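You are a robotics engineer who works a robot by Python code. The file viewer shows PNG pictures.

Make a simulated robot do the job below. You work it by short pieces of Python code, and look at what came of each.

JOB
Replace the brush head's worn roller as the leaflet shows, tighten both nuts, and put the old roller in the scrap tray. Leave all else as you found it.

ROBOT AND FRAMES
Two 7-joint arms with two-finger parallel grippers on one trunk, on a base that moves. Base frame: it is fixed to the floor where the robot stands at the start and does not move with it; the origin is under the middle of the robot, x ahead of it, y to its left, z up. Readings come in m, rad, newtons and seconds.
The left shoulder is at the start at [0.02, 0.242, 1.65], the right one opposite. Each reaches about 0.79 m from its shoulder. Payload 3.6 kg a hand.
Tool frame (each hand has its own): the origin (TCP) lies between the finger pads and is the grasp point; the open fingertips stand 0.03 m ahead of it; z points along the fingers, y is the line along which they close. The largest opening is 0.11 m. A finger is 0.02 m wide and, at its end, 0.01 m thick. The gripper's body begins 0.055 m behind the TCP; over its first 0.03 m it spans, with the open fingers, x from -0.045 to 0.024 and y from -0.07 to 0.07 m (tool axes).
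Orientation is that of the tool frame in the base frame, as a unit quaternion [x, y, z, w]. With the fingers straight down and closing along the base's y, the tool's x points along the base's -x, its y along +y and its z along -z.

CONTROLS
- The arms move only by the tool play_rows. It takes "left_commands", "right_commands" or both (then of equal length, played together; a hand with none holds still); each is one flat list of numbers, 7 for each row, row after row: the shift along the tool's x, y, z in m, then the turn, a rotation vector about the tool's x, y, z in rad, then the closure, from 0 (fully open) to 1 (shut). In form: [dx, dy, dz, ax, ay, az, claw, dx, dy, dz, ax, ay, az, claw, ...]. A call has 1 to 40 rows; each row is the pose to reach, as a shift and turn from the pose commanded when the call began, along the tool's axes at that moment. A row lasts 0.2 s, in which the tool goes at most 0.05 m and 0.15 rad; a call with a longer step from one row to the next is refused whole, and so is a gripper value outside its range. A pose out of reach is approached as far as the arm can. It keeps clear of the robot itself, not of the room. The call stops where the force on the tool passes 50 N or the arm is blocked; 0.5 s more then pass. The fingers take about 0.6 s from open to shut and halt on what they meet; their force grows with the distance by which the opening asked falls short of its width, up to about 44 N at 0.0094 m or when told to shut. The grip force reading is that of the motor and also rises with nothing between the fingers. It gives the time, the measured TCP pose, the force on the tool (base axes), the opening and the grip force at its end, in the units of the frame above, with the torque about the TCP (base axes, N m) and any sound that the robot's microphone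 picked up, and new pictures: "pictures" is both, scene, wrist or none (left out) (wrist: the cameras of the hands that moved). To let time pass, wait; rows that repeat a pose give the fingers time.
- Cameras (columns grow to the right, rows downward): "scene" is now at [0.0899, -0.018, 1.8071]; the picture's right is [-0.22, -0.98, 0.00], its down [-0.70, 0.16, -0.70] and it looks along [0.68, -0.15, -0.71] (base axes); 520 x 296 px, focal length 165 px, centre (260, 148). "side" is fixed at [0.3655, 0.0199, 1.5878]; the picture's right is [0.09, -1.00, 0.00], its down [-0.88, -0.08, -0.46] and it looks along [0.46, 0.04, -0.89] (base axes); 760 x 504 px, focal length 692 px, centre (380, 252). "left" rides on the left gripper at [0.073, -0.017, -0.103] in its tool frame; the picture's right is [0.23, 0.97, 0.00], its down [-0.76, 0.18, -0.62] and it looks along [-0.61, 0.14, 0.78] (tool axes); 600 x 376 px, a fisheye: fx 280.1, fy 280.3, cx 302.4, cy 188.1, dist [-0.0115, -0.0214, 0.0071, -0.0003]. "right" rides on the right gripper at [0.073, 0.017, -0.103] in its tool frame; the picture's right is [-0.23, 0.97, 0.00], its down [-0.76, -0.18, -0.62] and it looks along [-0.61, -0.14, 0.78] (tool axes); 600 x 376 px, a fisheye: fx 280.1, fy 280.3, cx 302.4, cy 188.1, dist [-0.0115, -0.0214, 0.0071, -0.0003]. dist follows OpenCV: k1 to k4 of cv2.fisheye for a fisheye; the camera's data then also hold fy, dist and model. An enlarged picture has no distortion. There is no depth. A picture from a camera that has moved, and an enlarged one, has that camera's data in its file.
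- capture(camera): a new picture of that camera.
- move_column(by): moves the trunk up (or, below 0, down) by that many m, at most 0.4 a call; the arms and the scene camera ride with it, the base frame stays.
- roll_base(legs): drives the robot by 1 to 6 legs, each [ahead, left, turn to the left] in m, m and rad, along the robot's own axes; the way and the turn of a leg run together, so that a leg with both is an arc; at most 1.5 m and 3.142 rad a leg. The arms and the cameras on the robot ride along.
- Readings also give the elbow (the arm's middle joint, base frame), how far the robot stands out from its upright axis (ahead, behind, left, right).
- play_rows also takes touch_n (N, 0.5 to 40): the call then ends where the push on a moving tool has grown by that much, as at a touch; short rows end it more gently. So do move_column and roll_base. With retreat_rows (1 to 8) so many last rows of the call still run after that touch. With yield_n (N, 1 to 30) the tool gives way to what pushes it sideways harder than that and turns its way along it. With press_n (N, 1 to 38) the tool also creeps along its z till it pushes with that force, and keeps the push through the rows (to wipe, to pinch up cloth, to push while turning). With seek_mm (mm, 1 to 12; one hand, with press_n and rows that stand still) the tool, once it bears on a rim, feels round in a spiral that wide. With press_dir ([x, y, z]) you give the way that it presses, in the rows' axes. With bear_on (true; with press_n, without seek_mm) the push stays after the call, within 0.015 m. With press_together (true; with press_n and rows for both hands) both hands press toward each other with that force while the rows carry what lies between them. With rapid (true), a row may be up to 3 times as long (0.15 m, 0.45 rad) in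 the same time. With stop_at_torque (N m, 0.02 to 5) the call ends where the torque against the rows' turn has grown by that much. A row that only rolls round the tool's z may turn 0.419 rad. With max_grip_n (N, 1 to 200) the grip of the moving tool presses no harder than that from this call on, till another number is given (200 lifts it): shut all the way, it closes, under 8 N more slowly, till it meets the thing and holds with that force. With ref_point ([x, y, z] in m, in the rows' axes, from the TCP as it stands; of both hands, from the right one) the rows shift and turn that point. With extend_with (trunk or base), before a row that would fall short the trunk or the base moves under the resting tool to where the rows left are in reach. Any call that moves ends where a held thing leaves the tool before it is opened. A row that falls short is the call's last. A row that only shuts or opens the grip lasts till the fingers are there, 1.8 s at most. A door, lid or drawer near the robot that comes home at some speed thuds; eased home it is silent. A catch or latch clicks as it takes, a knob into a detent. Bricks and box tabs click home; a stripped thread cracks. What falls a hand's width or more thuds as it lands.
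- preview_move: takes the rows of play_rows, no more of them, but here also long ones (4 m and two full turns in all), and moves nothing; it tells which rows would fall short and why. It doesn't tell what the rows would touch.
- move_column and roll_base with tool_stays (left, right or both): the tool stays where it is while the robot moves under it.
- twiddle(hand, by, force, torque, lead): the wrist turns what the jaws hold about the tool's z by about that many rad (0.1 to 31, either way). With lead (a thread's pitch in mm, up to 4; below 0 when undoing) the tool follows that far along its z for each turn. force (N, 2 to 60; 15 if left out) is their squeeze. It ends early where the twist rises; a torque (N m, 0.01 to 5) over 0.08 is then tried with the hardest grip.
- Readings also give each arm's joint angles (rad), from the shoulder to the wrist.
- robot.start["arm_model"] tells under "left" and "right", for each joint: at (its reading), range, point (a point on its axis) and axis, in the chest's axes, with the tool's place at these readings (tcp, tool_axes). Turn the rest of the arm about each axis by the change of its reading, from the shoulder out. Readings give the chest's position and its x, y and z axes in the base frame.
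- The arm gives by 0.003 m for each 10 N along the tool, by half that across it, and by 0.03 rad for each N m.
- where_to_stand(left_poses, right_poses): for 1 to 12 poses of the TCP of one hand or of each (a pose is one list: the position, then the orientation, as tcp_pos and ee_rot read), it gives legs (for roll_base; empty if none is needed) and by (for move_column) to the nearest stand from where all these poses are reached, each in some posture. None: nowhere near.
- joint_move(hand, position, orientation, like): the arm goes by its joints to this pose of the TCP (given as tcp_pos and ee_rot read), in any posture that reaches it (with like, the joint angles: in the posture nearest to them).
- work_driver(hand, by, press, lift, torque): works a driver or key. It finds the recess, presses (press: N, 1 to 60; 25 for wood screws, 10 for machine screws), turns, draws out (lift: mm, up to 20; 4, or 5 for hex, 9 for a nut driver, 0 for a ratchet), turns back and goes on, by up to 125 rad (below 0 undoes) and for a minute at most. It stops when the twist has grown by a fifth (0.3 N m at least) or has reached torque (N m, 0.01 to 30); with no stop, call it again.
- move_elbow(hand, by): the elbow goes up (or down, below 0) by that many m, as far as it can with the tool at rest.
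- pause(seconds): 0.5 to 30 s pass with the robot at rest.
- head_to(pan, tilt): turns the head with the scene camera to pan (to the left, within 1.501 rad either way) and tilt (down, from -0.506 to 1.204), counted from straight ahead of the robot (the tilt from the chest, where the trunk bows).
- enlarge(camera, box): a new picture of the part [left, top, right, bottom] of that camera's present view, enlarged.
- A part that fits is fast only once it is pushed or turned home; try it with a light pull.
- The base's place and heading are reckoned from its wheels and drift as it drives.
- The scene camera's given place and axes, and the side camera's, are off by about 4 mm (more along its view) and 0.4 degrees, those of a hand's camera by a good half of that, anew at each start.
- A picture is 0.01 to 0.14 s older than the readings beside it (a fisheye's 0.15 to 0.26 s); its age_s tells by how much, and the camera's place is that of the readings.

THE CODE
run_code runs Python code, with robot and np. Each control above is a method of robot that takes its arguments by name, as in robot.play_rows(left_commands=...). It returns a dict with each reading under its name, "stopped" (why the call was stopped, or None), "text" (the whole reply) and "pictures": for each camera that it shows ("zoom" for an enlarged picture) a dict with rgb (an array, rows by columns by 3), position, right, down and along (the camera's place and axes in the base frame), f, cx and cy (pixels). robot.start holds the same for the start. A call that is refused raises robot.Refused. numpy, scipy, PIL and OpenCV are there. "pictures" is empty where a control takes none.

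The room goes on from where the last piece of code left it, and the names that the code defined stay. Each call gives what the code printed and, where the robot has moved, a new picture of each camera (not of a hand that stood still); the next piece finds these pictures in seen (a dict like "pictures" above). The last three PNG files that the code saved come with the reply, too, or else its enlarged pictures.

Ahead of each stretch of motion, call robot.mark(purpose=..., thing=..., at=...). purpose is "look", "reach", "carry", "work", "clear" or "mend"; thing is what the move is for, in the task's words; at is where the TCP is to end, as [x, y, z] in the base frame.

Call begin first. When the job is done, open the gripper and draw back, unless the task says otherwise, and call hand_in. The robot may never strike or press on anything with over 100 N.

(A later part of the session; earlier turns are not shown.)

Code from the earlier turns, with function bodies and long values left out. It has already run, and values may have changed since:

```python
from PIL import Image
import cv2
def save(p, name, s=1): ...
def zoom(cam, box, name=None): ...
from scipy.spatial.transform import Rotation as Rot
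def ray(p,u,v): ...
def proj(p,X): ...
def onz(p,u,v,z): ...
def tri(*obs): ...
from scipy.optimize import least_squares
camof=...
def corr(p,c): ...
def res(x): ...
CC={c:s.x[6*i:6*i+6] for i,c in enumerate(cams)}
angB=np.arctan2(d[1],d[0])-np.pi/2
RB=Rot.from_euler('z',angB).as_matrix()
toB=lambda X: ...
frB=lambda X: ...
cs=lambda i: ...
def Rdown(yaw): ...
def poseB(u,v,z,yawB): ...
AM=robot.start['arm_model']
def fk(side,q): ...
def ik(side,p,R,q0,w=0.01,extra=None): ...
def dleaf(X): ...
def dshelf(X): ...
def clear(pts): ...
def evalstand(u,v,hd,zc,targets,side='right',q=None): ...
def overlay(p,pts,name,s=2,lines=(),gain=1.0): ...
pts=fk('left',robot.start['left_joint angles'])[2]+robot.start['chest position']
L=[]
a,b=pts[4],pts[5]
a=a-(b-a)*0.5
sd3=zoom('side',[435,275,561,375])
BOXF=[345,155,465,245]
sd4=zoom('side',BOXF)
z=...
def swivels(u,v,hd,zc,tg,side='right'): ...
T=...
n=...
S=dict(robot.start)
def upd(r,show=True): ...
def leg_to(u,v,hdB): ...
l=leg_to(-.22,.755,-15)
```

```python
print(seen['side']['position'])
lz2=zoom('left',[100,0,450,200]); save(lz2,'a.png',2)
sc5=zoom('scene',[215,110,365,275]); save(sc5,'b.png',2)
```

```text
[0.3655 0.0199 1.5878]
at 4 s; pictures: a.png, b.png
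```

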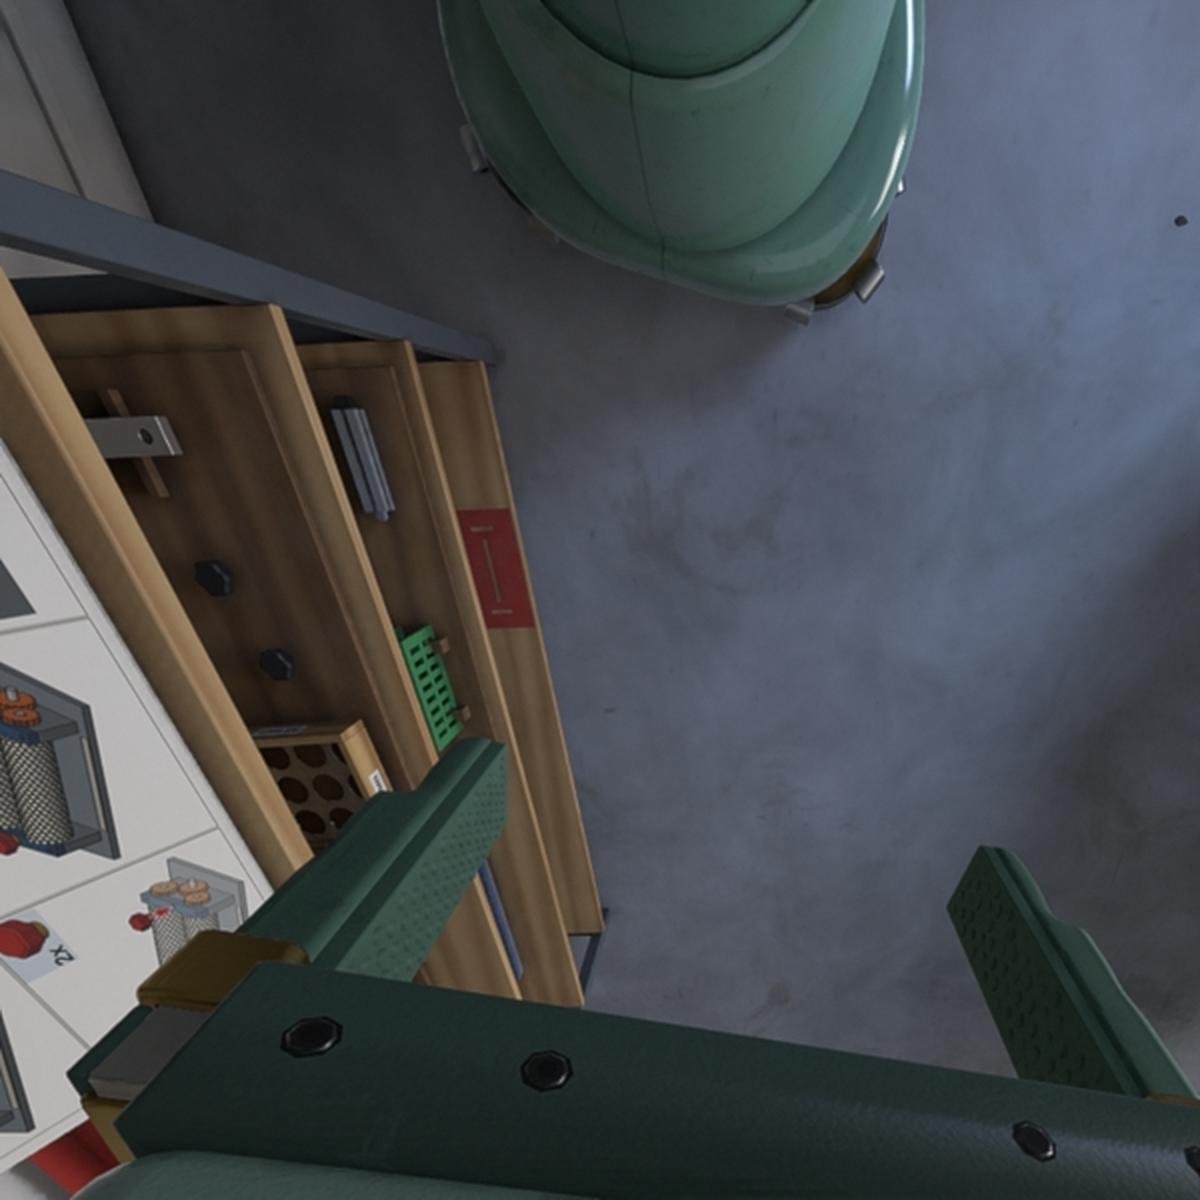

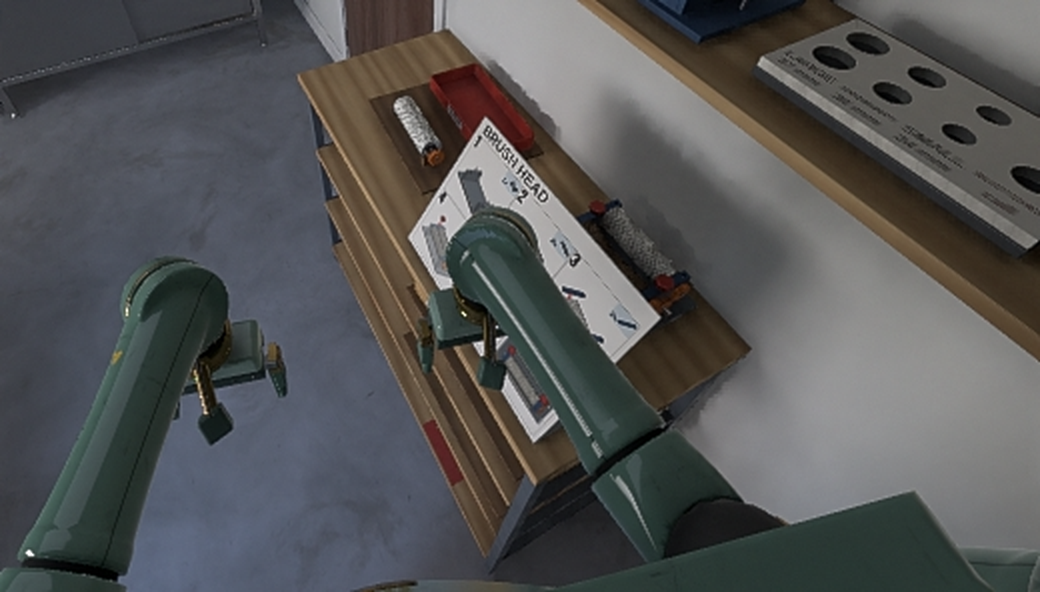

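```python
for n,(p,u,v,z) in {'leg foot':(lz2,497,362,0),'far foot':(lz2,608,912,0),'roller':(lz2,468,150,.1),'roller hi':(lz2,468,150,.17),'skirt':(lz2,437,10,.15),'skirt2':(lz2,450,90,.15),'skirt z.05':(lz2,450,90,.05),
 'sc foot':(sc5,491,572,0),'t_nf':(sc5,535,482,.839),'t_ff':(sc5,296,73,.839),'t_nb':(sc5,752,348,.839),'l_tL':(sc5,484,118,1.104),'l_tR':(sc5,659,318,1.104)}.items():
    print(n,toB(onz(p,u/2,v/2,z)))
```

```text
leg foot [0.0313 0.4346 0.    ]
far foot [1.0432 0.4333 0.    ]
roller [-0.1457  0.4795  0.1   ]
roller hi [-0.1296  0.4986  0.17  ]
skirt [-0.2267  0.4892  0.15  ]
skirt2 [-0.1759  0.4863  0.15  ]
skirt z.05 [-0.2028  0.4585  0.05  ]
sc foot [0.0043 0.4207 0.    ]
t_nf [-0.0007  0.4418  0.839 ]
t_ff [1.0495 0.4317 0.839 ]
t_nb [-0.0053 -0.0047  0.839 ]
l_tL [0.4598 0.2638 1.104 ]
l_tR [0.0419 0.2649 1.104 ]
at 4 s; pictures: none, as the robot has not moved
```

```python
l=leg_to(.39,.735,-15); l[2]=0.0; print(l)
r=upd(robot.roll_base(legs=[l]))
print(toB([*S['robot x, y, heading'][:2],0]),toB(S['right_tcp_pos']))
if not r['stopped']:
    robot.mark(purpose='look',thing='brush head',at=list(S['right_tcp_pos']))
    r=upd(robot.head_to(pan=-1.25,tilt=0.9),False)
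```

```text
[0.5922901367684821, 0.1374321567828966, 0.0]
t: 10.7
left_tcp_pos: [0.7714, 0.864, 1.136]
left_ee_rot: [-0.201, 0.98, 0.0, 0.0]
left_contact_force: [-0.5, 0.1, -0.3]
left_torque: [0.0, 0.02, 0.0]
left_opening: 0.1099
left_gripper_force: 0.1
left_joint angles: [0.211, -0.049, -0.288, 1.367, 0.639, -1.927, 0.916]
left_elbow: [0.4846, 0.8305, 1.3513]
right_tcp_pos: [0.8785, 0.591, 1.1369]
right_ee_rot: [-0.201, 0.98, 0.0, 0.0]
right_contact_force: [0.5, -0.7, -0.8]
right_torque: [-0.03, 0.02, -0.02]
right_opening: 0.11
right_gripper_force: 0.0
right_joint angles: [0.171, -0.016, -0.258, 1.428, 0.665, -1.951, 0.894]
right_elbow: [0.6501, 0.4145, 1.3466]
trunk travel left (down, up): [-0.763, 0.0]
robot x, y, heading: [0.4669, 0.5807, 0.402]
stands out: [0.448, 0.314, 0.298, 0.303]
chest position: [0.4682, 0.5852, 1.6485]
chest axes: [[0.9191, 0.3939, 0.0006], [-0.3939, 0.9191, -0.0004], [-0.0007, 0.0002, 1.0]]
head pan, tilt: [-0.222, 0.792]
[0.3962 0.7339 0.    ] [0.7262 0.4876 1.1369]
at 12 s; pictures: scene, right, left, side
```

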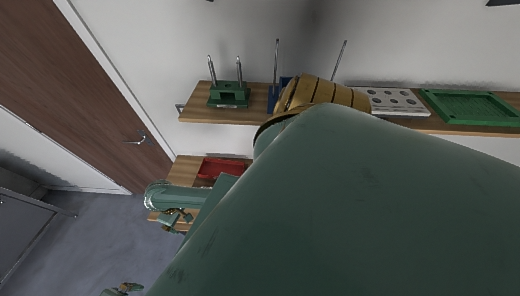

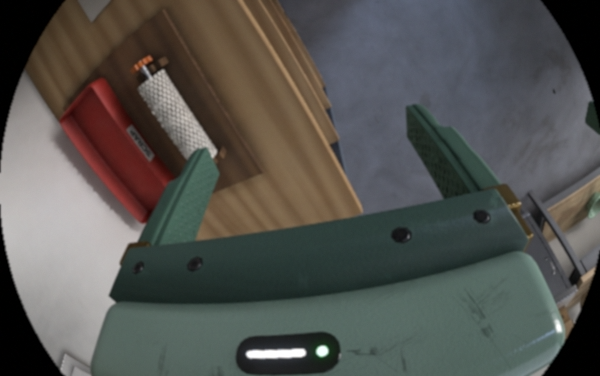

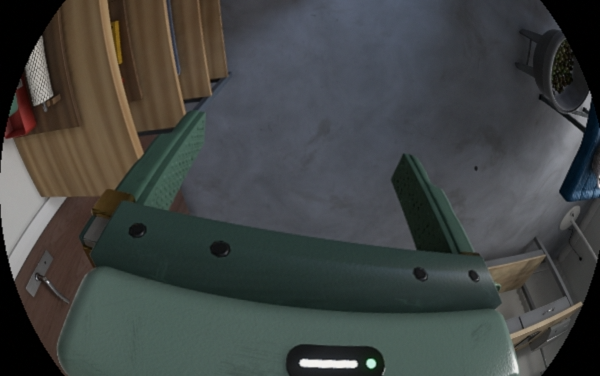

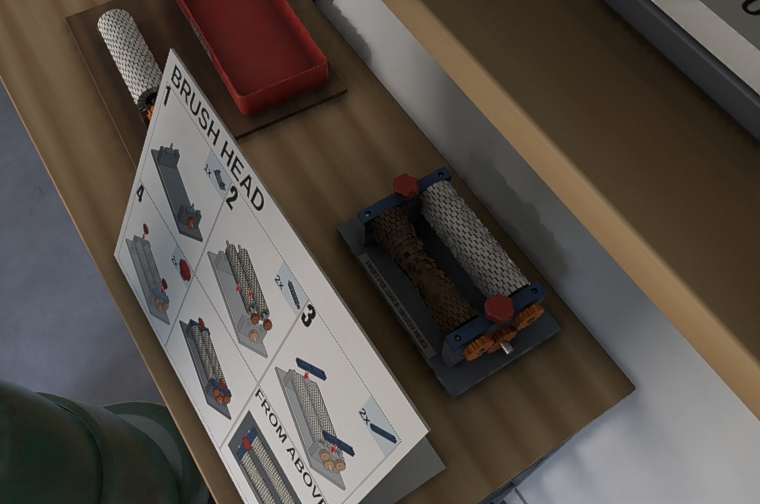

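```python
rz3=zoom('right',[50,0,280,230]); overlay(rz3,[],'a.png',gain=1.3)
rz4=zoom('right',[120,50,230,170]); overlay(rz4,[],'b.png',gain=1.3)
sc6=zoom('scene',[130,40,330,240]); save(sc6,'c.png',2)
```

```text
at 12 s; pictures: a.png, b.png, c.png
```

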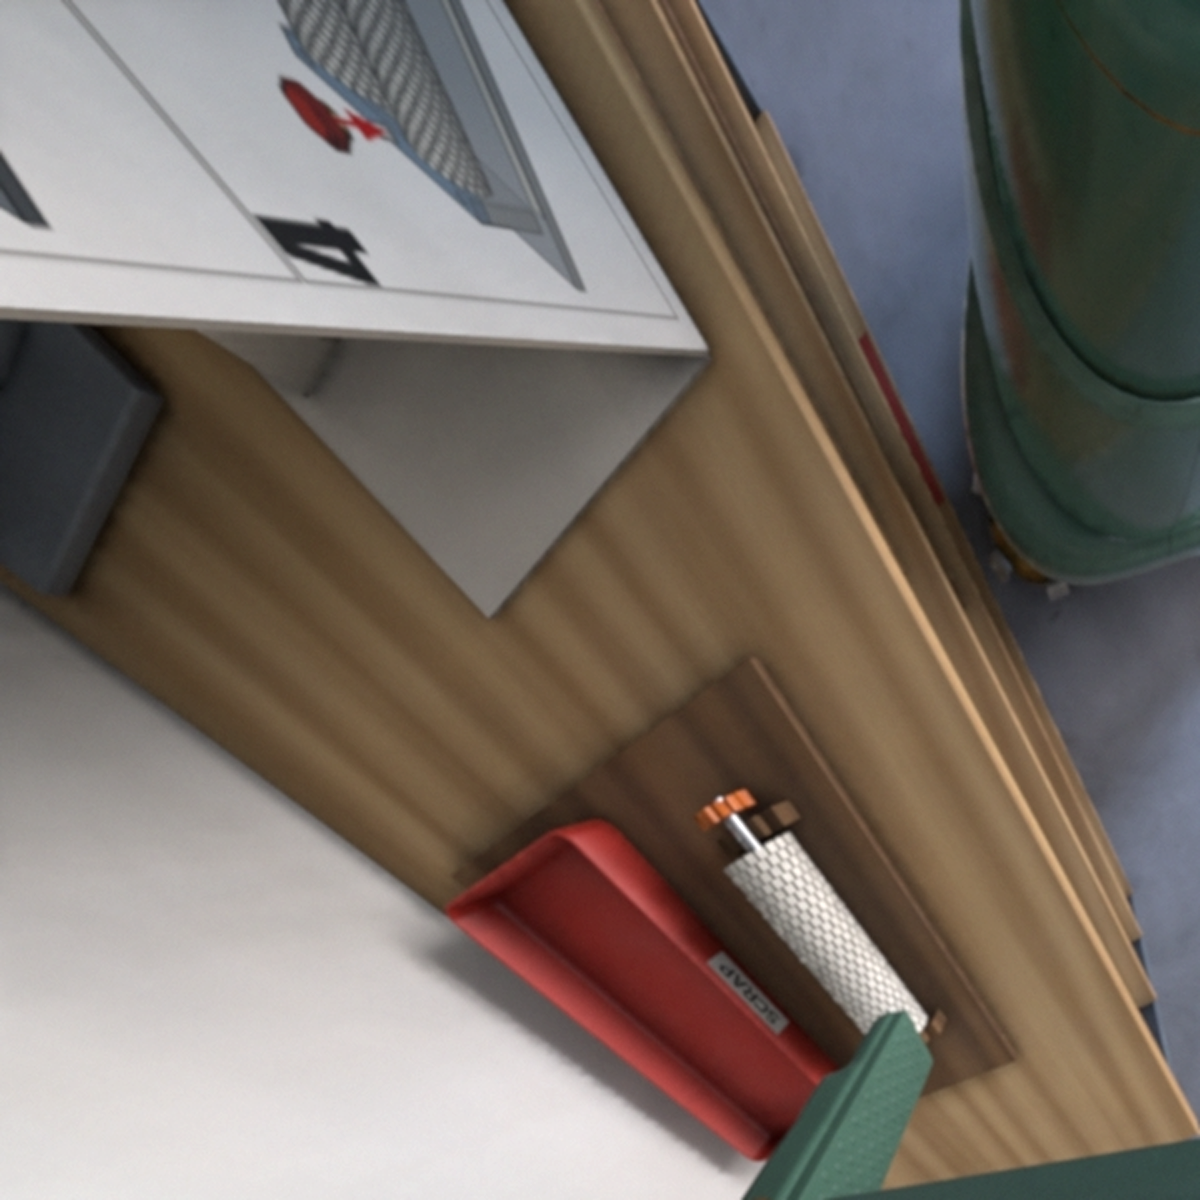

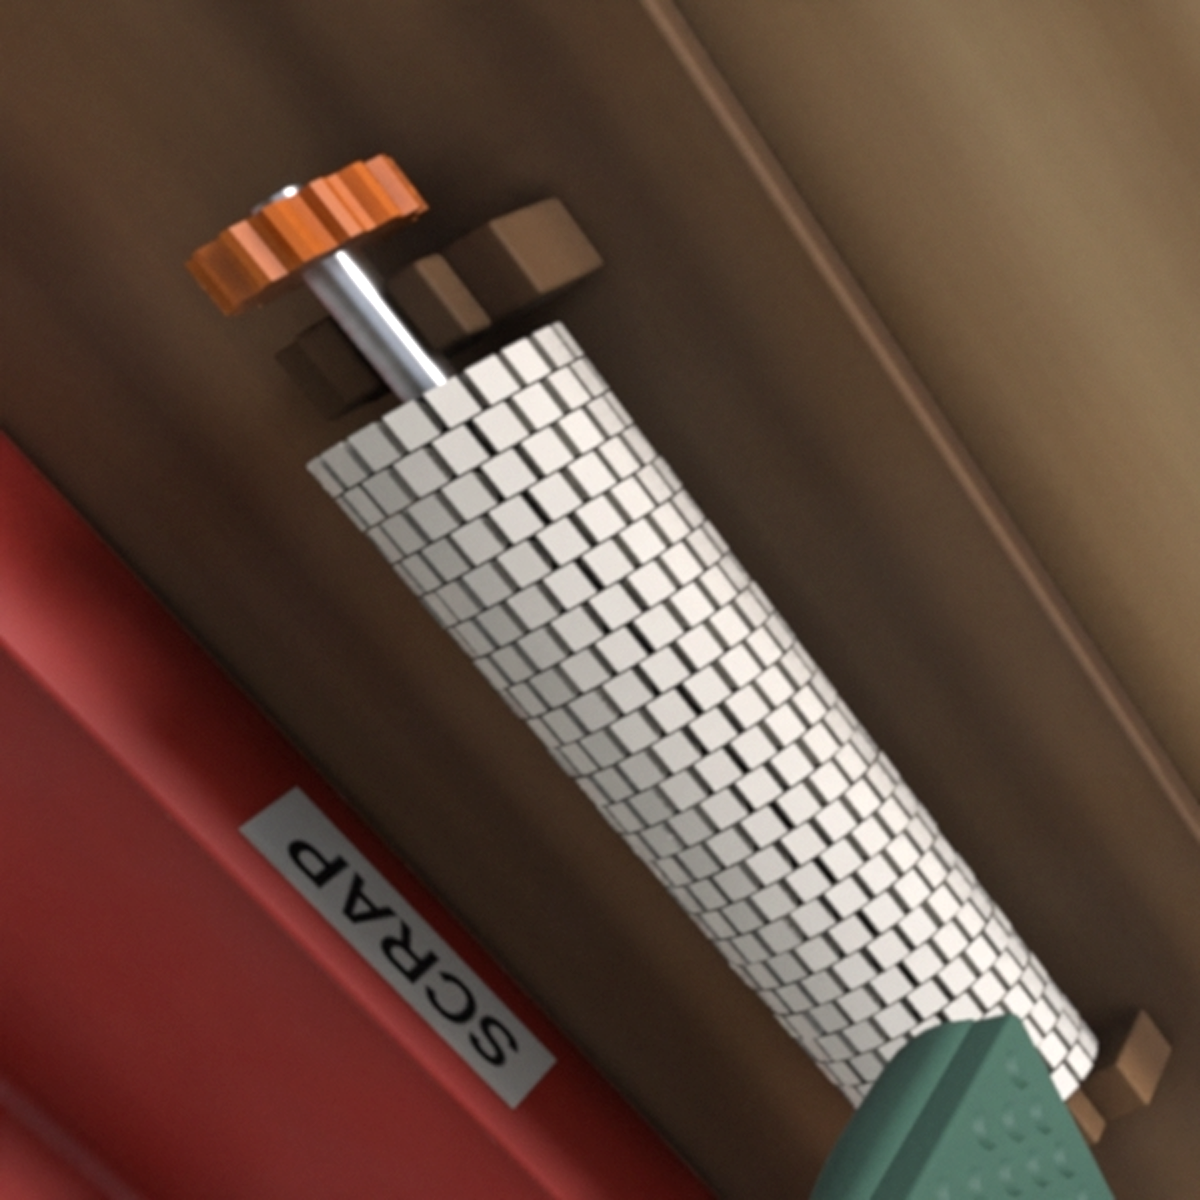

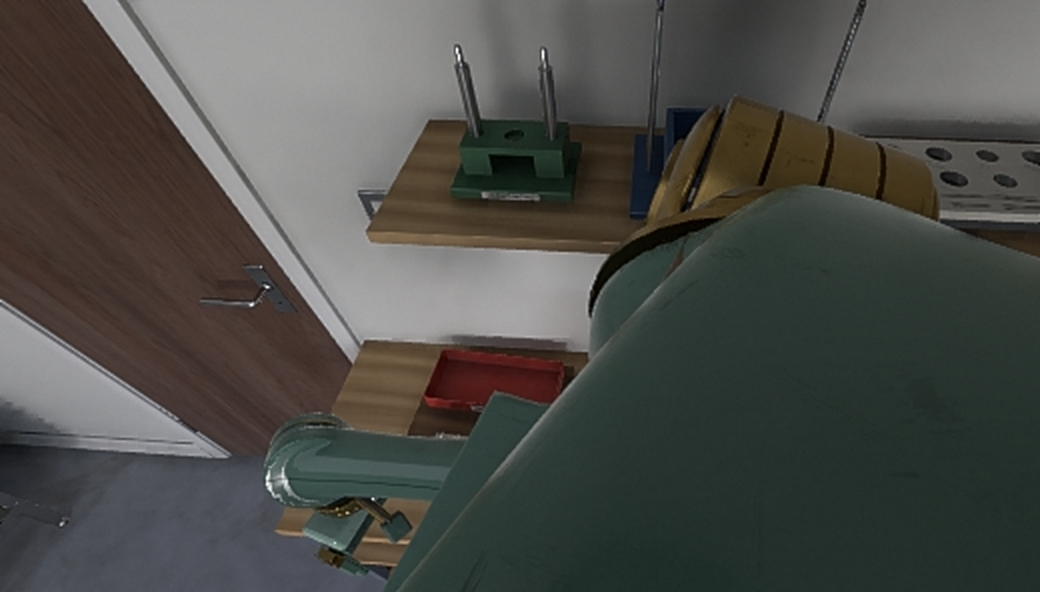

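```python
for n,(p,u,v,z) in {'l_bL':(rz3,709,355,.848),'plate_ff':(rz3,158,397,.849),'m_ff':(rz3,1015,1055,.846),'m_nf':(rz3,750,658,.846),'foot':(rz3,490,617,.842)}.items():
    print(n,toB(onz(p,u/2,v/2,z)))
camof['sd4']='side'
for img,cor in (('sd4',[(762,205),(898,268),(908,385),(768,457),(638,392),(635,278)]),('sd3',[(765,186),(898,245),(917,378),(790,459),(655,397),(643,262)])):
    X=np.array([toB(onz(cs(img),u/2,v/2,.928)) for u,v in cor]); c=X.mean(0); d=X-c
    print(c,np.linalg.norm(d,axis=1),np.degrees(np.arctan2(d[:,1],d[:,0]))%60)
robot.mark(purpose='reach',thing='far nut',at=frB([.312,.099,.947]).tolist())
r=upd(robot.move_column(by=-0.15))
print(toB(S['chest position']),toB(S['right_tcp_pos']),toB(S['right_elbow']))
```

```text
l_bL [0.4735 0.422  0.848 ]
plate_ff [0.359 0.182 0.849]
m_ff [0.8693 0.3301 0.846 ]
m_nf [0.5548 0.3488 0.846 ]
foot [0.4707 0.2299 0.842 ]
[0.3133 0.0979 0.928 ] [0.0151 0.0153 0.0154 0.015  0.0151 0.0148] [28.3876 26.3862 31.9061 25.9412 26.0841 31.8173]
[0.1365 0.1003 0.928 ] [0.015  0.0155 0.0151 0.0152 0.0156 0.0148] [27.5415 29.832  32.0856 27.0202 29.5469 31.006 ]
t: 14.7
left_tcp_pos: [0.7724, 0.8624, 0.9863]
left_ee_rot: [-0.201, 0.98, 0.0, 0.0]
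left_contact_force: [0.5, -0.8, -0.5]
left_torque: [0.0, 0.03, -0.03]
left_opening: 0.1099
left_gripper_force: 0.1
left_joint angles: [0.209, -0.049, -0.288, 1.377, 0.639, -1.932, 0.918]
left_elbow: [0.4838, 0.8312, 1.2004]
right_tcp_pos: [0.8793, 0.5905, 0.9867]
right_ee_rot: [-0.201, 0.98, 0.0, 0.0]
right_contact_force: [-0.4, 0.1, -1.0]
right_torque: [0.0, 0.01, -0.01]
right_opening: 0.11
right_gripper_force: 0.1
right_joint angles: [0.171, -0.016, -0.257, 1.438, 0.665, -1.957, 0.895]
right_elbow: [0.6499, 0.413, 1.1964]
trunk travel left (down, up): [-0.613, 0.15]
robot x, y, heading: [0.4668, 0.5807, 0.402]
stands out: [0.448, 0.314, 0.298, 0.303]
chest position: [0.4706, 0.5849, 1.5005]
chest axes: [[0.9191, 0.3939, -0.0058], [-0.3939, 0.9191, 0.0], [0.0053, 0.0023, 1.0]]
head pan, tilt: [-1.25, 0.901]
[0.4017 0.7349 1.5005] [0.7265 0.4867 0.9867] [0.4364 0.4889 1.1964]
at 15 s; pictures: scene, right, left, side
```

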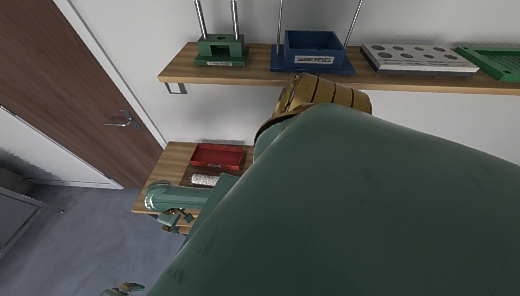

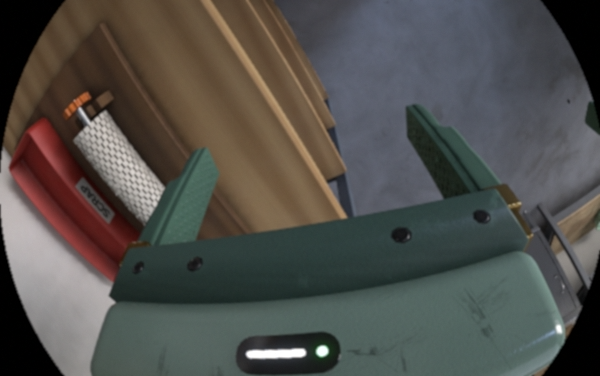

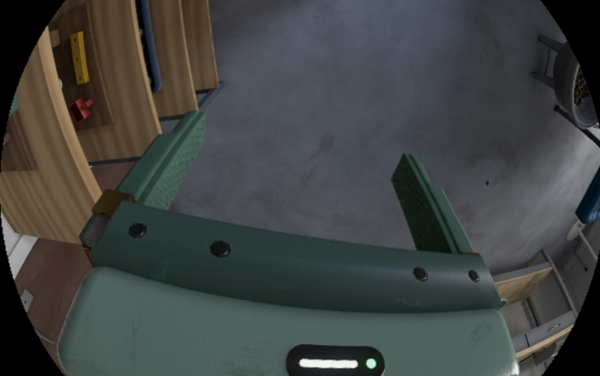

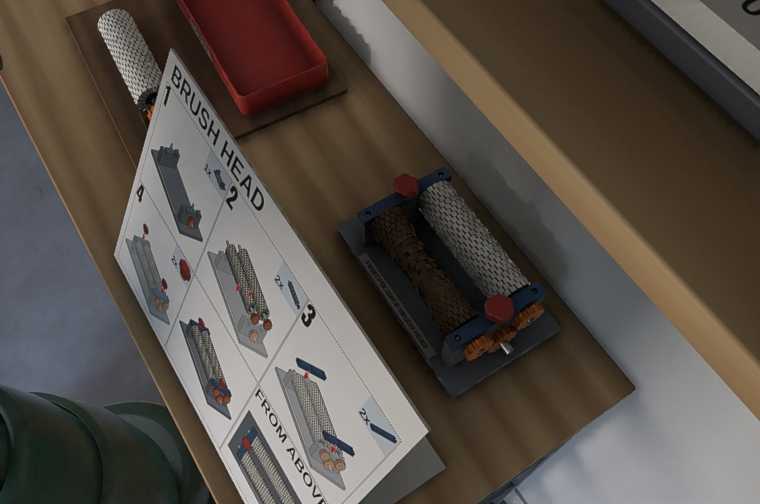

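```python
from scipy.ndimage import gaussian_filter1d
from scipy.spatial.transform import Slerp
rz5=zoom('right',[20,70,200,230])
OFF=np.array([.010,.006,0])
def cur():
    R=Rot.from_quat(S['right_ee_rot']); x=-R.apply([1,0,0])
    y=np.degrees(np.arctan2(x[1],x[0])-angB); y=(y+270)%360-270
    return np.array([*toB(S['right_tcp_pos']),y])
def plan(wps,vmax=.04,wmax=7.5,blend=.6,start=None):
    W=np.array([cur() if start is None else start]+[np.array(w,float) for w in wps])
    seg=[max(np.linalg.norm(b[:3]-a[:3])/vmax,abs(b[3]-a[3])/wmax,1e-3) for a,b in zip(W[:-1],W[1:])]
    s=np.r_[0,np.cumsum(seg)]; t=np.linspace(0,s[-1],600)
    D=np.stack([np.interp(t,s,W[:,i]) for i in range(4)],1)
    if len(wps)>1 and blend>0:
        sg=min(blend/(t[1]-t[0]),100); n=599
        E=np.vstack([2*D[0]-D[n:0:-1],D,2*D[-1]-D[-2:-n-2:-1]])
        D=gaussian_filter1d(E,sg,axis=0)[n:n+600]
    N=int(np.ceil(s[-1]+ (2 if s[-1]>1 else 1 if s[-1]>.2 else 0)))
    v=np.minimum(1,np.minimum(np.arange(1,N+1),np.arange(N,0,-1))/3.); f=np.cumsum(v)/v.sum()*s[-1]
    return np.stack([np.interp(f,t,D[:,i]) for i in range(4)],1)
def rows_for(Wp,claw):
    p0=np.array(S['right_tcp_pos']); R0=Rot.from_quat(S['right_ee_rot']); out=[]
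    cl=np.broadcast_to(claw,(len(Wp),))
    for w,c in zip(Wp,cl):
        out+=list(R0.inv().apply(frB(w[:3])-p0))+list((R0.inv()*Rdown(angB+np.radians(w[3]))).as_rotvec())+[c]
    return [float(x) for x in out]
def armB(q=None):
    return np.array([toB(x) for x in fk('right',S['right_joint angles'] if q is None else q)[2]@np.array(S['chest axes'])+S['chest position']])
def check(Wp,step=2):
    q=np.array(S['right_joint angles']); A=np.array(S['chest axes'])
    for w in list(Wp[::step])+[Wp[-1]]:
        q,e=ik('right',A@(frB(w[:3])-S['chest position']),A@Rdown(angB+np.radians(w[3])).as_matrix(),q); pts=armB(q)
        print(np.round(w,3),round(e,4),np.round(q,2),np.round(pts[3],3),[float(c) for c in clear(pts-OFF)],round(np.linalg.norm(pts[5]-pts[1]),3))
def rep(r):
    upd(r,False); pts=armB()
    extra=[l for l in r['text'].split('\n') if not l.startswith(('t:','left_','right_','trunk','robot x','stands','chest','head pan'))]
    print('t',S['t'],'stop:',r['stopped'],'| pose',cur(),'F',np.round(RB.T@S['right_contact_force'],1),'T',np.round(RB.T@S['right_torque'],2),'open',S['right_opening'],'grip',S['right_gripper_force'])
    print('   q',S['right_joint angles'],'elbow',toB(S['right_elbow']),'clear',[float(c) for c in clear(pts-OFF)],'chest z',S['chest position'][2],'tilt',np.round(RB.T@Rot.from_quat(S['right_ee_rot']).apply([0,0,1]),3),extra)
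    return r
cw=lambda w: 1-w/0.11
def go(wps,claw,vmax=.04,wmax=7.5,blend=.6,**kw):
    Wp=plan(wps,vmax,wmax,blend)
    return rep(robot.play_rows(right_commands=rows_for(Wp,claw),**kw))
Wp=plan([[.66,.25,1.04,-45],[.54,.13,1.05,-90],[.36,.105,1.04,-145],[.322,.105,1.005,-151]])
print(len(Wp)); check(Wp); print(robot.preview_move(right_commands=rows_for(Wp,.5))['text'])
```

```text
23
[  0.723   0.474   0.99  -16.567] 0.0 [ 0.16 -0.   -0.23  1.46  0.68 -1.97  0.9 ] [0.434 0.484 1.197] [0.221, 0.236] 0.487
[  0.705   0.412   1.004 -24.488] 0.0 [ 0.13  0.05 -0.08  1.54  0.75 -2.05  0.94] [0.421 0.465 1.195] [0.192, 0.228] 0.471
[  0.684   0.337   1.02  -33.994] 0.0 [ 0.13  0.12  0.09  1.58  0.84 -2.12  0.97] [0.414 0.439 1.198] [0.157, 0.197] 0.465
[  0.662   0.264   1.037 -43.811] 0.0 [ 0.16  0.2   0.25  1.54  0.92 -2.17  1.01] [0.413 0.41  1.205] [0.126, 0.164] 0.471
[  0.626   0.216   1.043 -57.582] 0.0 [ 0.14  0.24  0.4   1.54  0.94 -2.2   1.12] [0.402 0.398 1.206] [0.11, 0.157] 0.471
[  0.587   0.177   1.046 -72.52 ] 0.0 [ 0.12  0.26  0.55  1.53  0.94 -2.21  1.24] [0.391 0.388 1.208] [0.103, 0.154] 0.474
[  0.546   0.139   1.049 -87.46 ] 0.0 [ 0.12  0.3   0.68  1.49  0.94 -2.2   1.35] [0.383 0.376 1.212] [0.101, 0.151] 0.482
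[   0.499    0.124    1.048 -102.399] 0.0 [ 0.08  0.29  0.82  1.51  0.92 -2.21  1.48] [0.369 0.381 1.209] [0.098, 0.152] 0.477
[   0.451    0.118    1.045 -117.338] 0.0 [ 0.03  0.26  0.97  1.54  0.91 -2.21  1.61] [0.355 0.389 1.206] [0.096, 0.155] 0.472
[   0.402    0.111    1.042 -132.277] 0.0 [ 0.    0.25  1.11  1.54  0.89 -2.2   1.73] [0.344 0.393 1.205] [0.094, 0.158] 0.472
[   0.351    0.105    1.029 -146.031] 0.0 [-0.04  0.26  1.22  1.48  0.87 -2.12  1.81] [0.326 0.393 1.206] [0.09, 0.171] 0.482
[   0.322    0.105    1.005 -151.   ] 0.0 [-0.09  0.27  1.25  1.39  0.83 -1.99  1.78] [0.31  0.394 1.208] [0.082, 0.19] 0.498
[   0.322    0.105    1.005 -151.   ] 0.0 [-0.09  0.27  1.25  1.39  0.83 -1.99  1.78] [0.31  0.394 1.208] [0.082, 0.19] 0.498
every row is in reach
at 15 s; pictures: scene, side, 040_zoom.png
```

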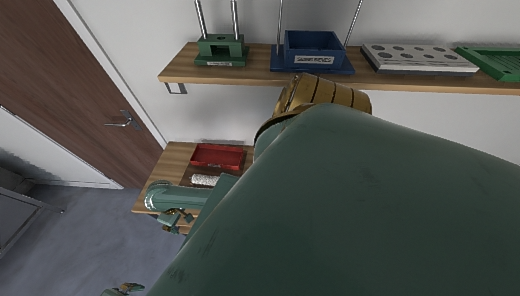

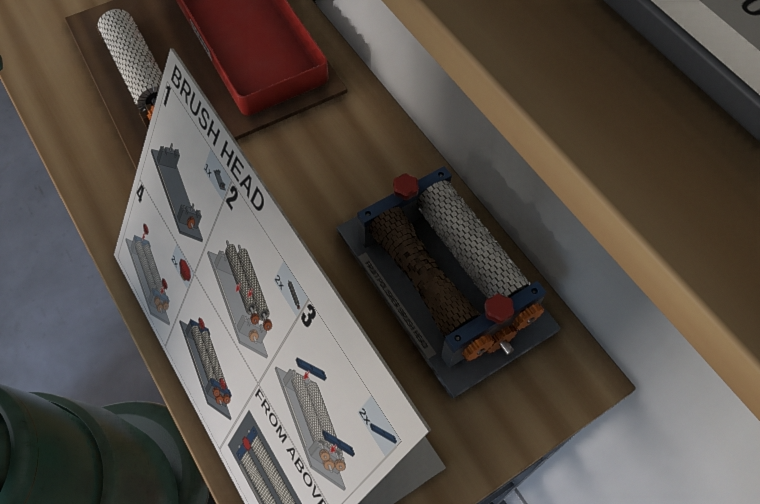

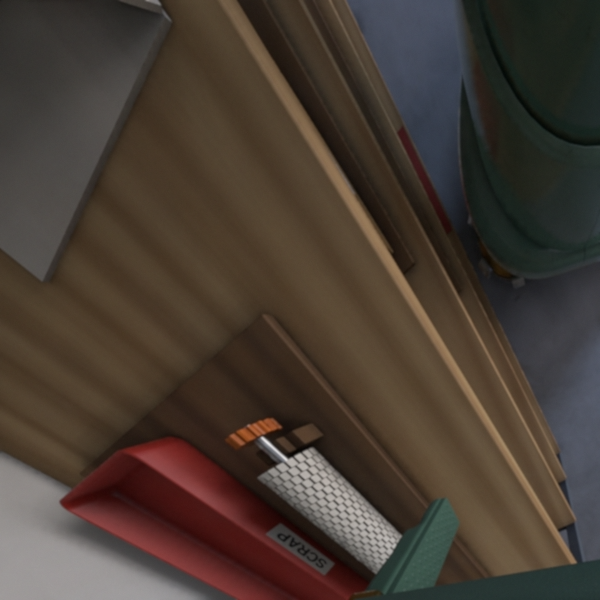

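```python
robot.mark(purpose='reach',thing='far nut',at=frB([.322,.105,.947]).tolist())
r=rep(robot.play_rows(right_commands=rows_for(Wp,np.linspace(0,cw(.045),len(Wp)))))
h1=zoom('right',[180,60,430,260]); S1=dict(S); overlay(h1,[],'a.png',gain=1.5)
s1=zoom('side',[300,20,540,260]); overlay(s1,[],'b.png',gain=1.5)
```

```text
t 19.8 stop: None | pose [   0.3223    0.104     1.0046 -151.0061] F [ 0.4 -0.9  0. ] T [0.01 0.   0.03] open 0.0447 grip 0.0
   q [-0.093, 0.279, 1.25, 1.389, 0.834, -1.99, 1.782] elbow [0.3132 0.3923 1.2092] clear [0.082, 0.189] chest z 1.5006 tilt [-0.006  0.002 -1.   ] ["right joints allow a turn about the tool's z of: [2.618, -5.061]"]
at 20 s; pictures: scene, right, side, a.png, b.png
```

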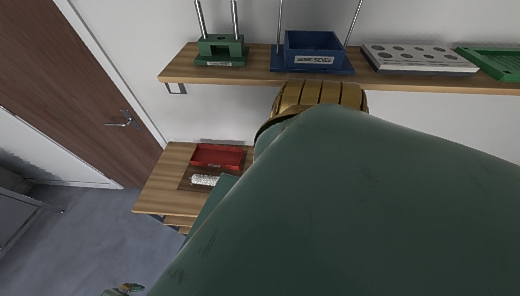

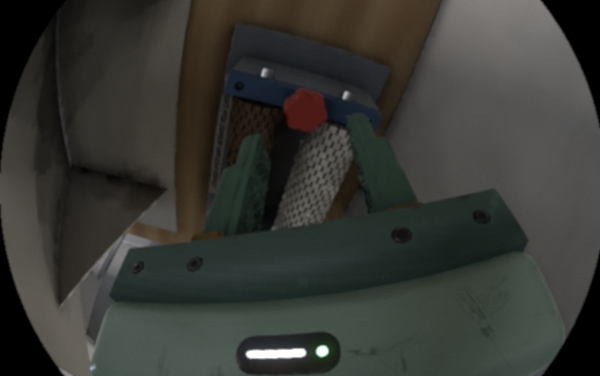

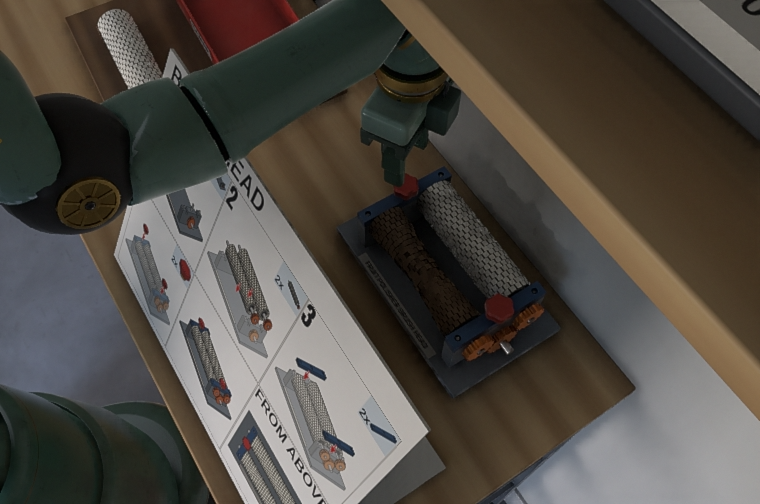

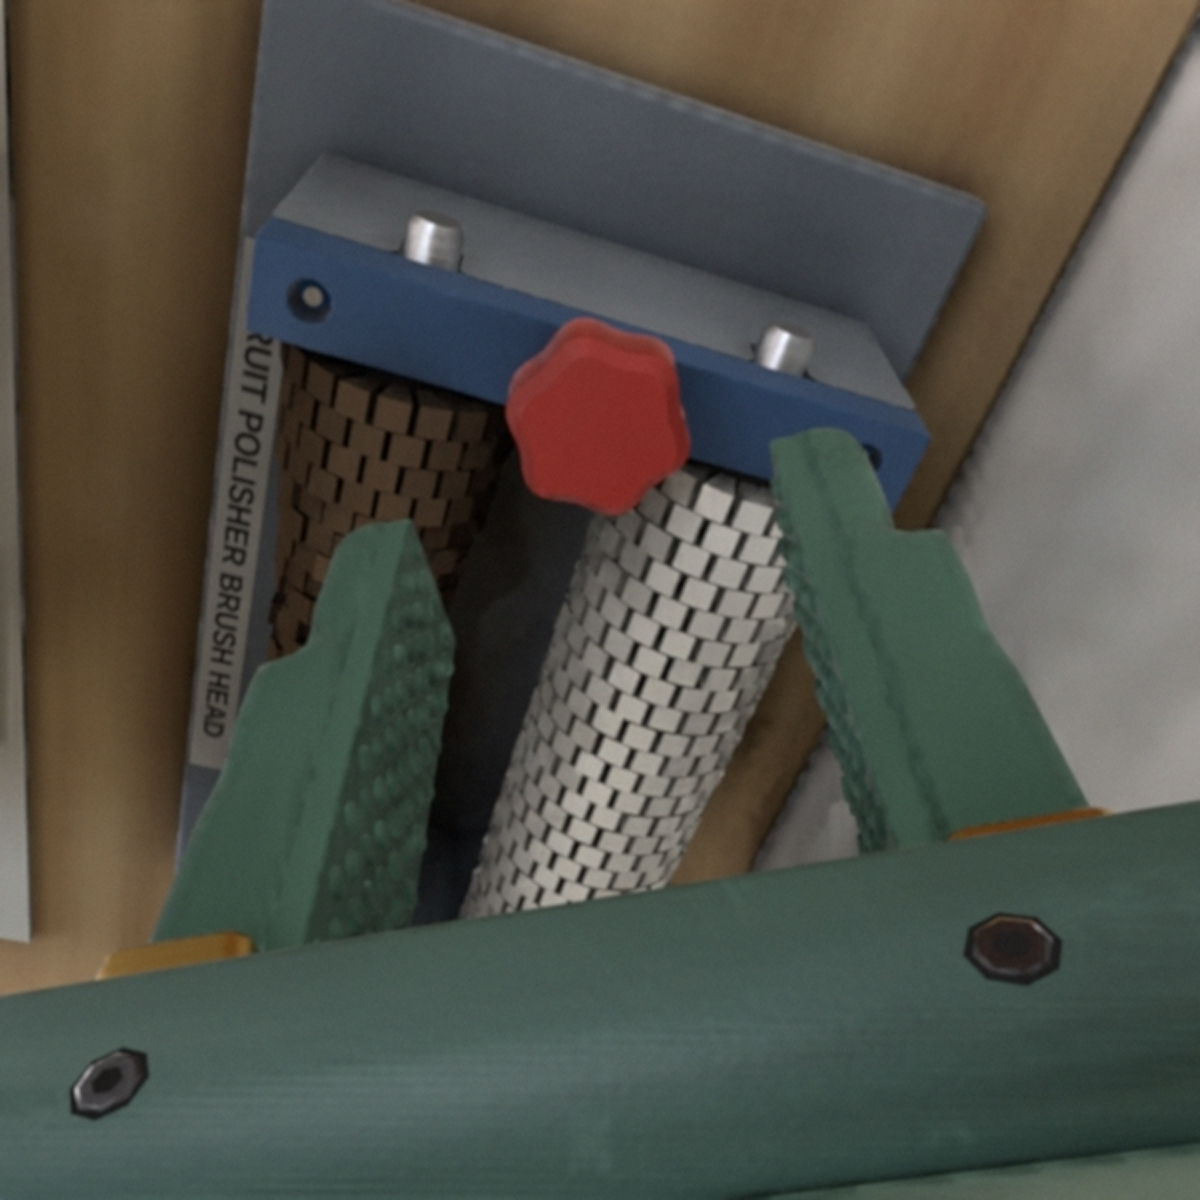

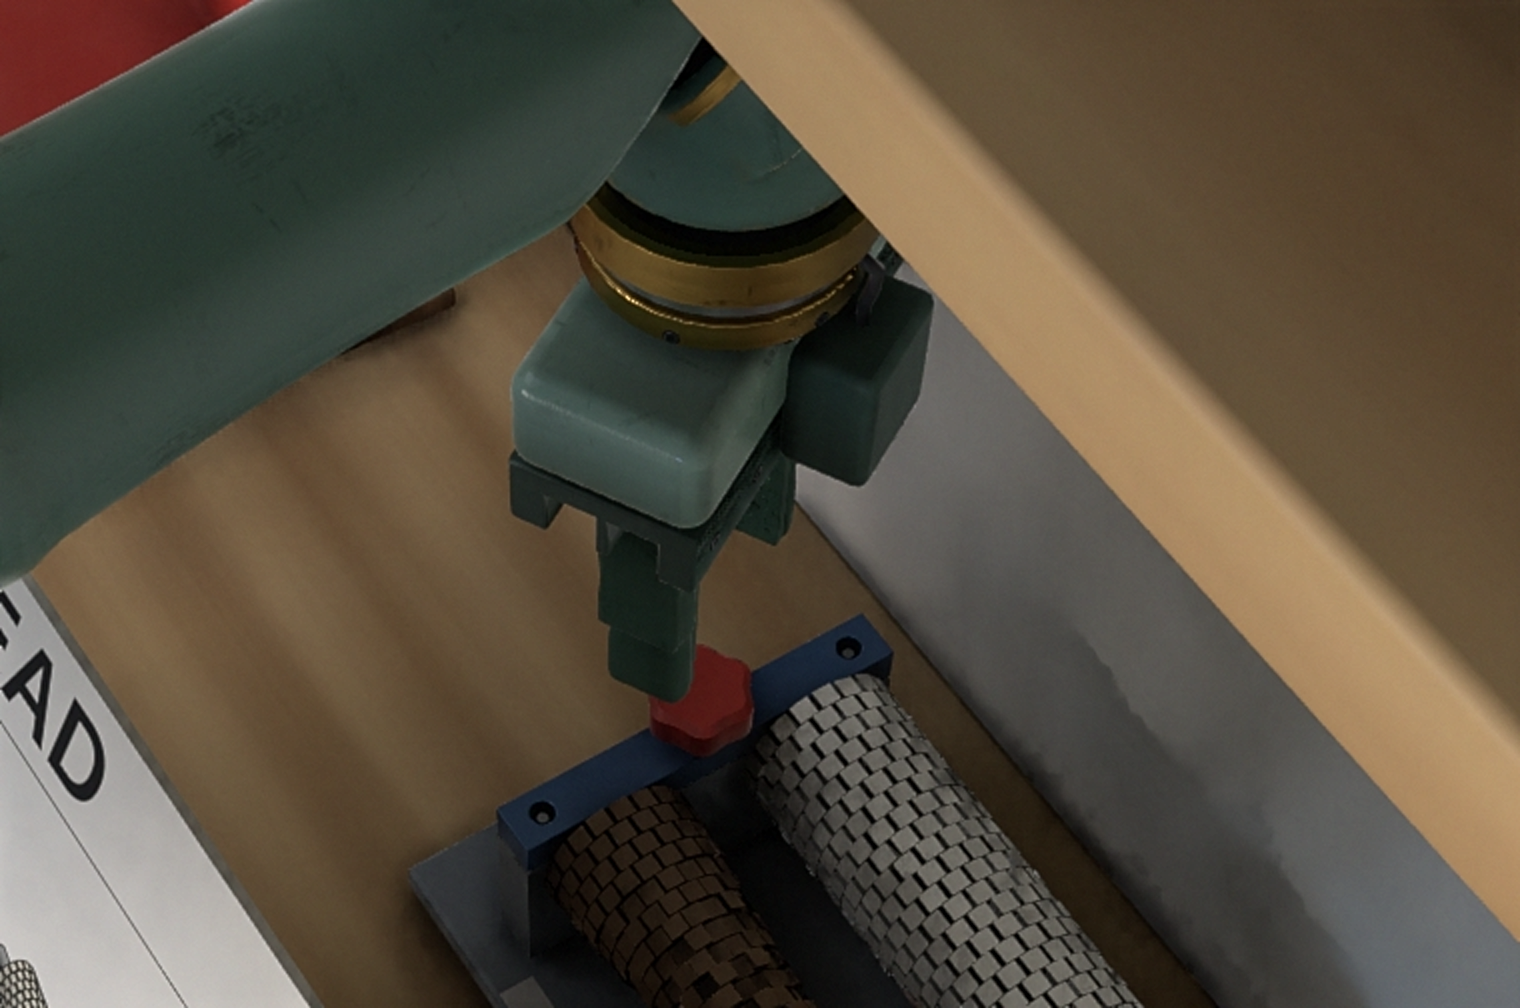

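```python
def toolpose(St): return np.array(St['right_tcp_pos']),Rot.from_quat(St['right_ee_rot']).as_matrix()
# nominal camera mount from several pictures
def camR(p): return np.stack([p['right'],p['down'],p['along']],1)
p_,R_=toolpose(robot.start); c_=robot.start['pictures']['right']; print(R_.T@(c_['position']-p_), R_.T@camR(c_))
p_,R_=toolpose(S1); print(R_.T@(h1['position']-p_), R_.T@camR(h1))
w=S1['right_opening']/2
L=[[p_+R_@np.array(x) for x in [(.01,s*w,-.03),(.01,s*w,.03),(-.01,s*w,.03),(-.01,s*w,-.03)]] for s in (1,-1)]
obs=[((.088,.05,0),310,301),((.096,.06,0),256,239),((.080,.06,0),248,333),((.096,-.06,0),931,437),((.096,.06,-.0635),325,153),((.096,-.06,-.0635),868,320)]
def Hpt(h,x): return frB(h[:3]+Rot.from_euler('z',h[3]).apply(x))
s=least_squares(lambda h:np.concatenate([proj(h1,Hpt(h,x))-np.array([u,v])/2 for x,u,v in obs]),[.234,.106,.9125,0]); H=s.x; print(H,s.fun)
print('stud',toB(Hpt(H,(.088,0,0))))
for hn in (.015,.0175,.02): print(hn,toB(onz(h1,595/2,425/2,H[2]+hn)))
L.append([Hpt(H,x) for x in [(.096,.06,0),(.08,.06,0),(.08,-.06,0),(.096,-.06,0),(.096,.06,0)]])
overlay(h1,[Hpt(H,(.088,0,.0175)),p_+R_@[0,0,.03],p_+R_@[0,0,.075]],'a.png',lines=L,gain=1.5)
```

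```text
[ 0.0726  0.0141 -0.1022] [[-0.228  -0.7622 -0.6057]
 [ 0.9736 -0.1781 -0.1424]
 [ 0.0006 -0.6223  0.7828]]
[ 0.0715  0.0154 -0.1031] [[-0.2269 -0.7621 -0.6064]
 [ 0.9739 -0.1788 -0.1399]
 [-0.0018 -0.6223  0.7828]]
[ 0.2322  0.1029  0.9127 -0.0082] [ 0.7929  1.6722  0.1114 -0.6159 -1.0136  0.3064  0.5319  0.1543  0.7955
 -1.1589 -1.4081 -0.7124]
stud [0.3202 0.1022 0.9127]
0.015 [0.3195 0.1027 0.9277]
0.0175 [0.3205 0.1031 0.9302]
0.02 [0.3215 0.1034 0.9327]
at 20 s; pictures: a.png
```

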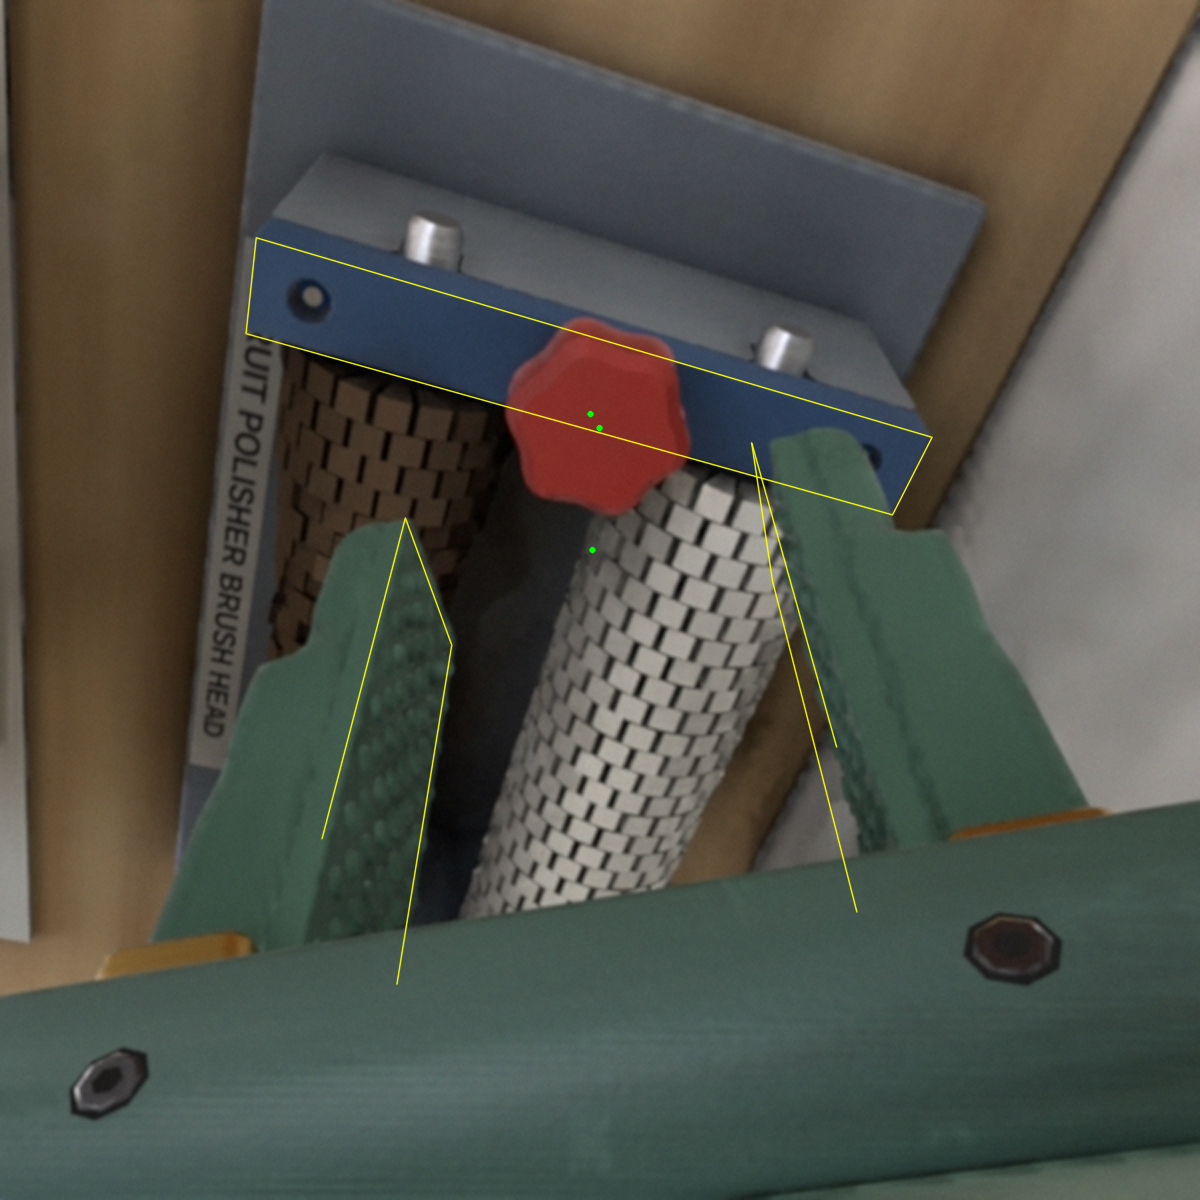

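```python
sobs=[(sd3,(-.080,.06,0),236,620),(sd3,(-.096,.06,0),321,744),(sd3,(-.096,-.06,0),1247,172),(sd3,(-.080,-.06,0),1156,61),(sd3,(-.088,.05,0),356,634),(sd3,(-.088,-.05,0),1130,160),
(sd4,(.096,.06,0),227,645),(sd4,(.080,.06,0),305,755),(sd4,(.080,-.06,0),1284,228),(sd4,(.096,-.06,0),1199,125),(sd4,(.088,.05,0),347,655),(sd4,(.088,-.05,0),1165,215),(sd3,(-.096,.06,-.0635),271,932),(sd3,(-.080,.06,-.0635),187,820)]
def fitside(H):
    def f(c):
        r=[proj(corr(p,c[:6]),Hpt(H,np.array(x)+[np.sign(x[0])*c[6],0,0]))-np.array([u,v])/2 for p,x,u,v in sobs]
        return np.concatenate(r+[c[3:6]/.005,[(c[2])/.005]])
    s=least_squares(f,np.zeros(7)); print(s.x,np.round(s.fun,1)); return s.x[:6]
CS=fitside(H)
def circ(H,c,r,ax,n=48):
    t=np.linspace(0,2*np.pi,n+1); i,j=[(1,2),(0,2),(0,1)][ax]; out=[]
    for a in t:
        x=np.array(c,float); x[i]+=r*np.cos(a); x[j]+=r*np.sin(a); out.append(Hpt(H,x))
    return out
print('nut top',toB(tri((corr(sd4,CS),770/2,324/2),(h1,595/2,425/2))[0]))
L=[circ(H,(.077,y,-.0155),.023,0) for y in (.033,-.033)]+[circ(H,(x,y,-.0155),.005,0) for y in (.033,-.033) for x in (.096,.102)]+[circ(H,(.088,0,z),.015,2) for z in (.007,.016)]+[circ(H,(0.03,-.033,-.0155),.023,0)]
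overlay(corr(sd4,CS),[],'a.png',lines=L,gain=1.8); overlay(h1,[],'b.png',lines=L,gain=1.5)
```

```text
[ 0.0029  0.0035  0.0046  0.0027 -0.0017  0.0062  0.0006] [-1.1 -0.2  0.9  0.2  0.3  0.4 -0.8 -1.8  0.9 -0.6 -1.6  0.2 -0.4 -1.2
  1.8  1.5  0.3 -0.1 -0.6 -2.3  2.1 -0.1 -1.2  0.7 -0.9  3.1  0.   0.4
  0.5 -0.3  1.2  0.9]
nut top [0.3212 0.1026 0.9324]
at 20 s; pictures: a.png, b.png
```

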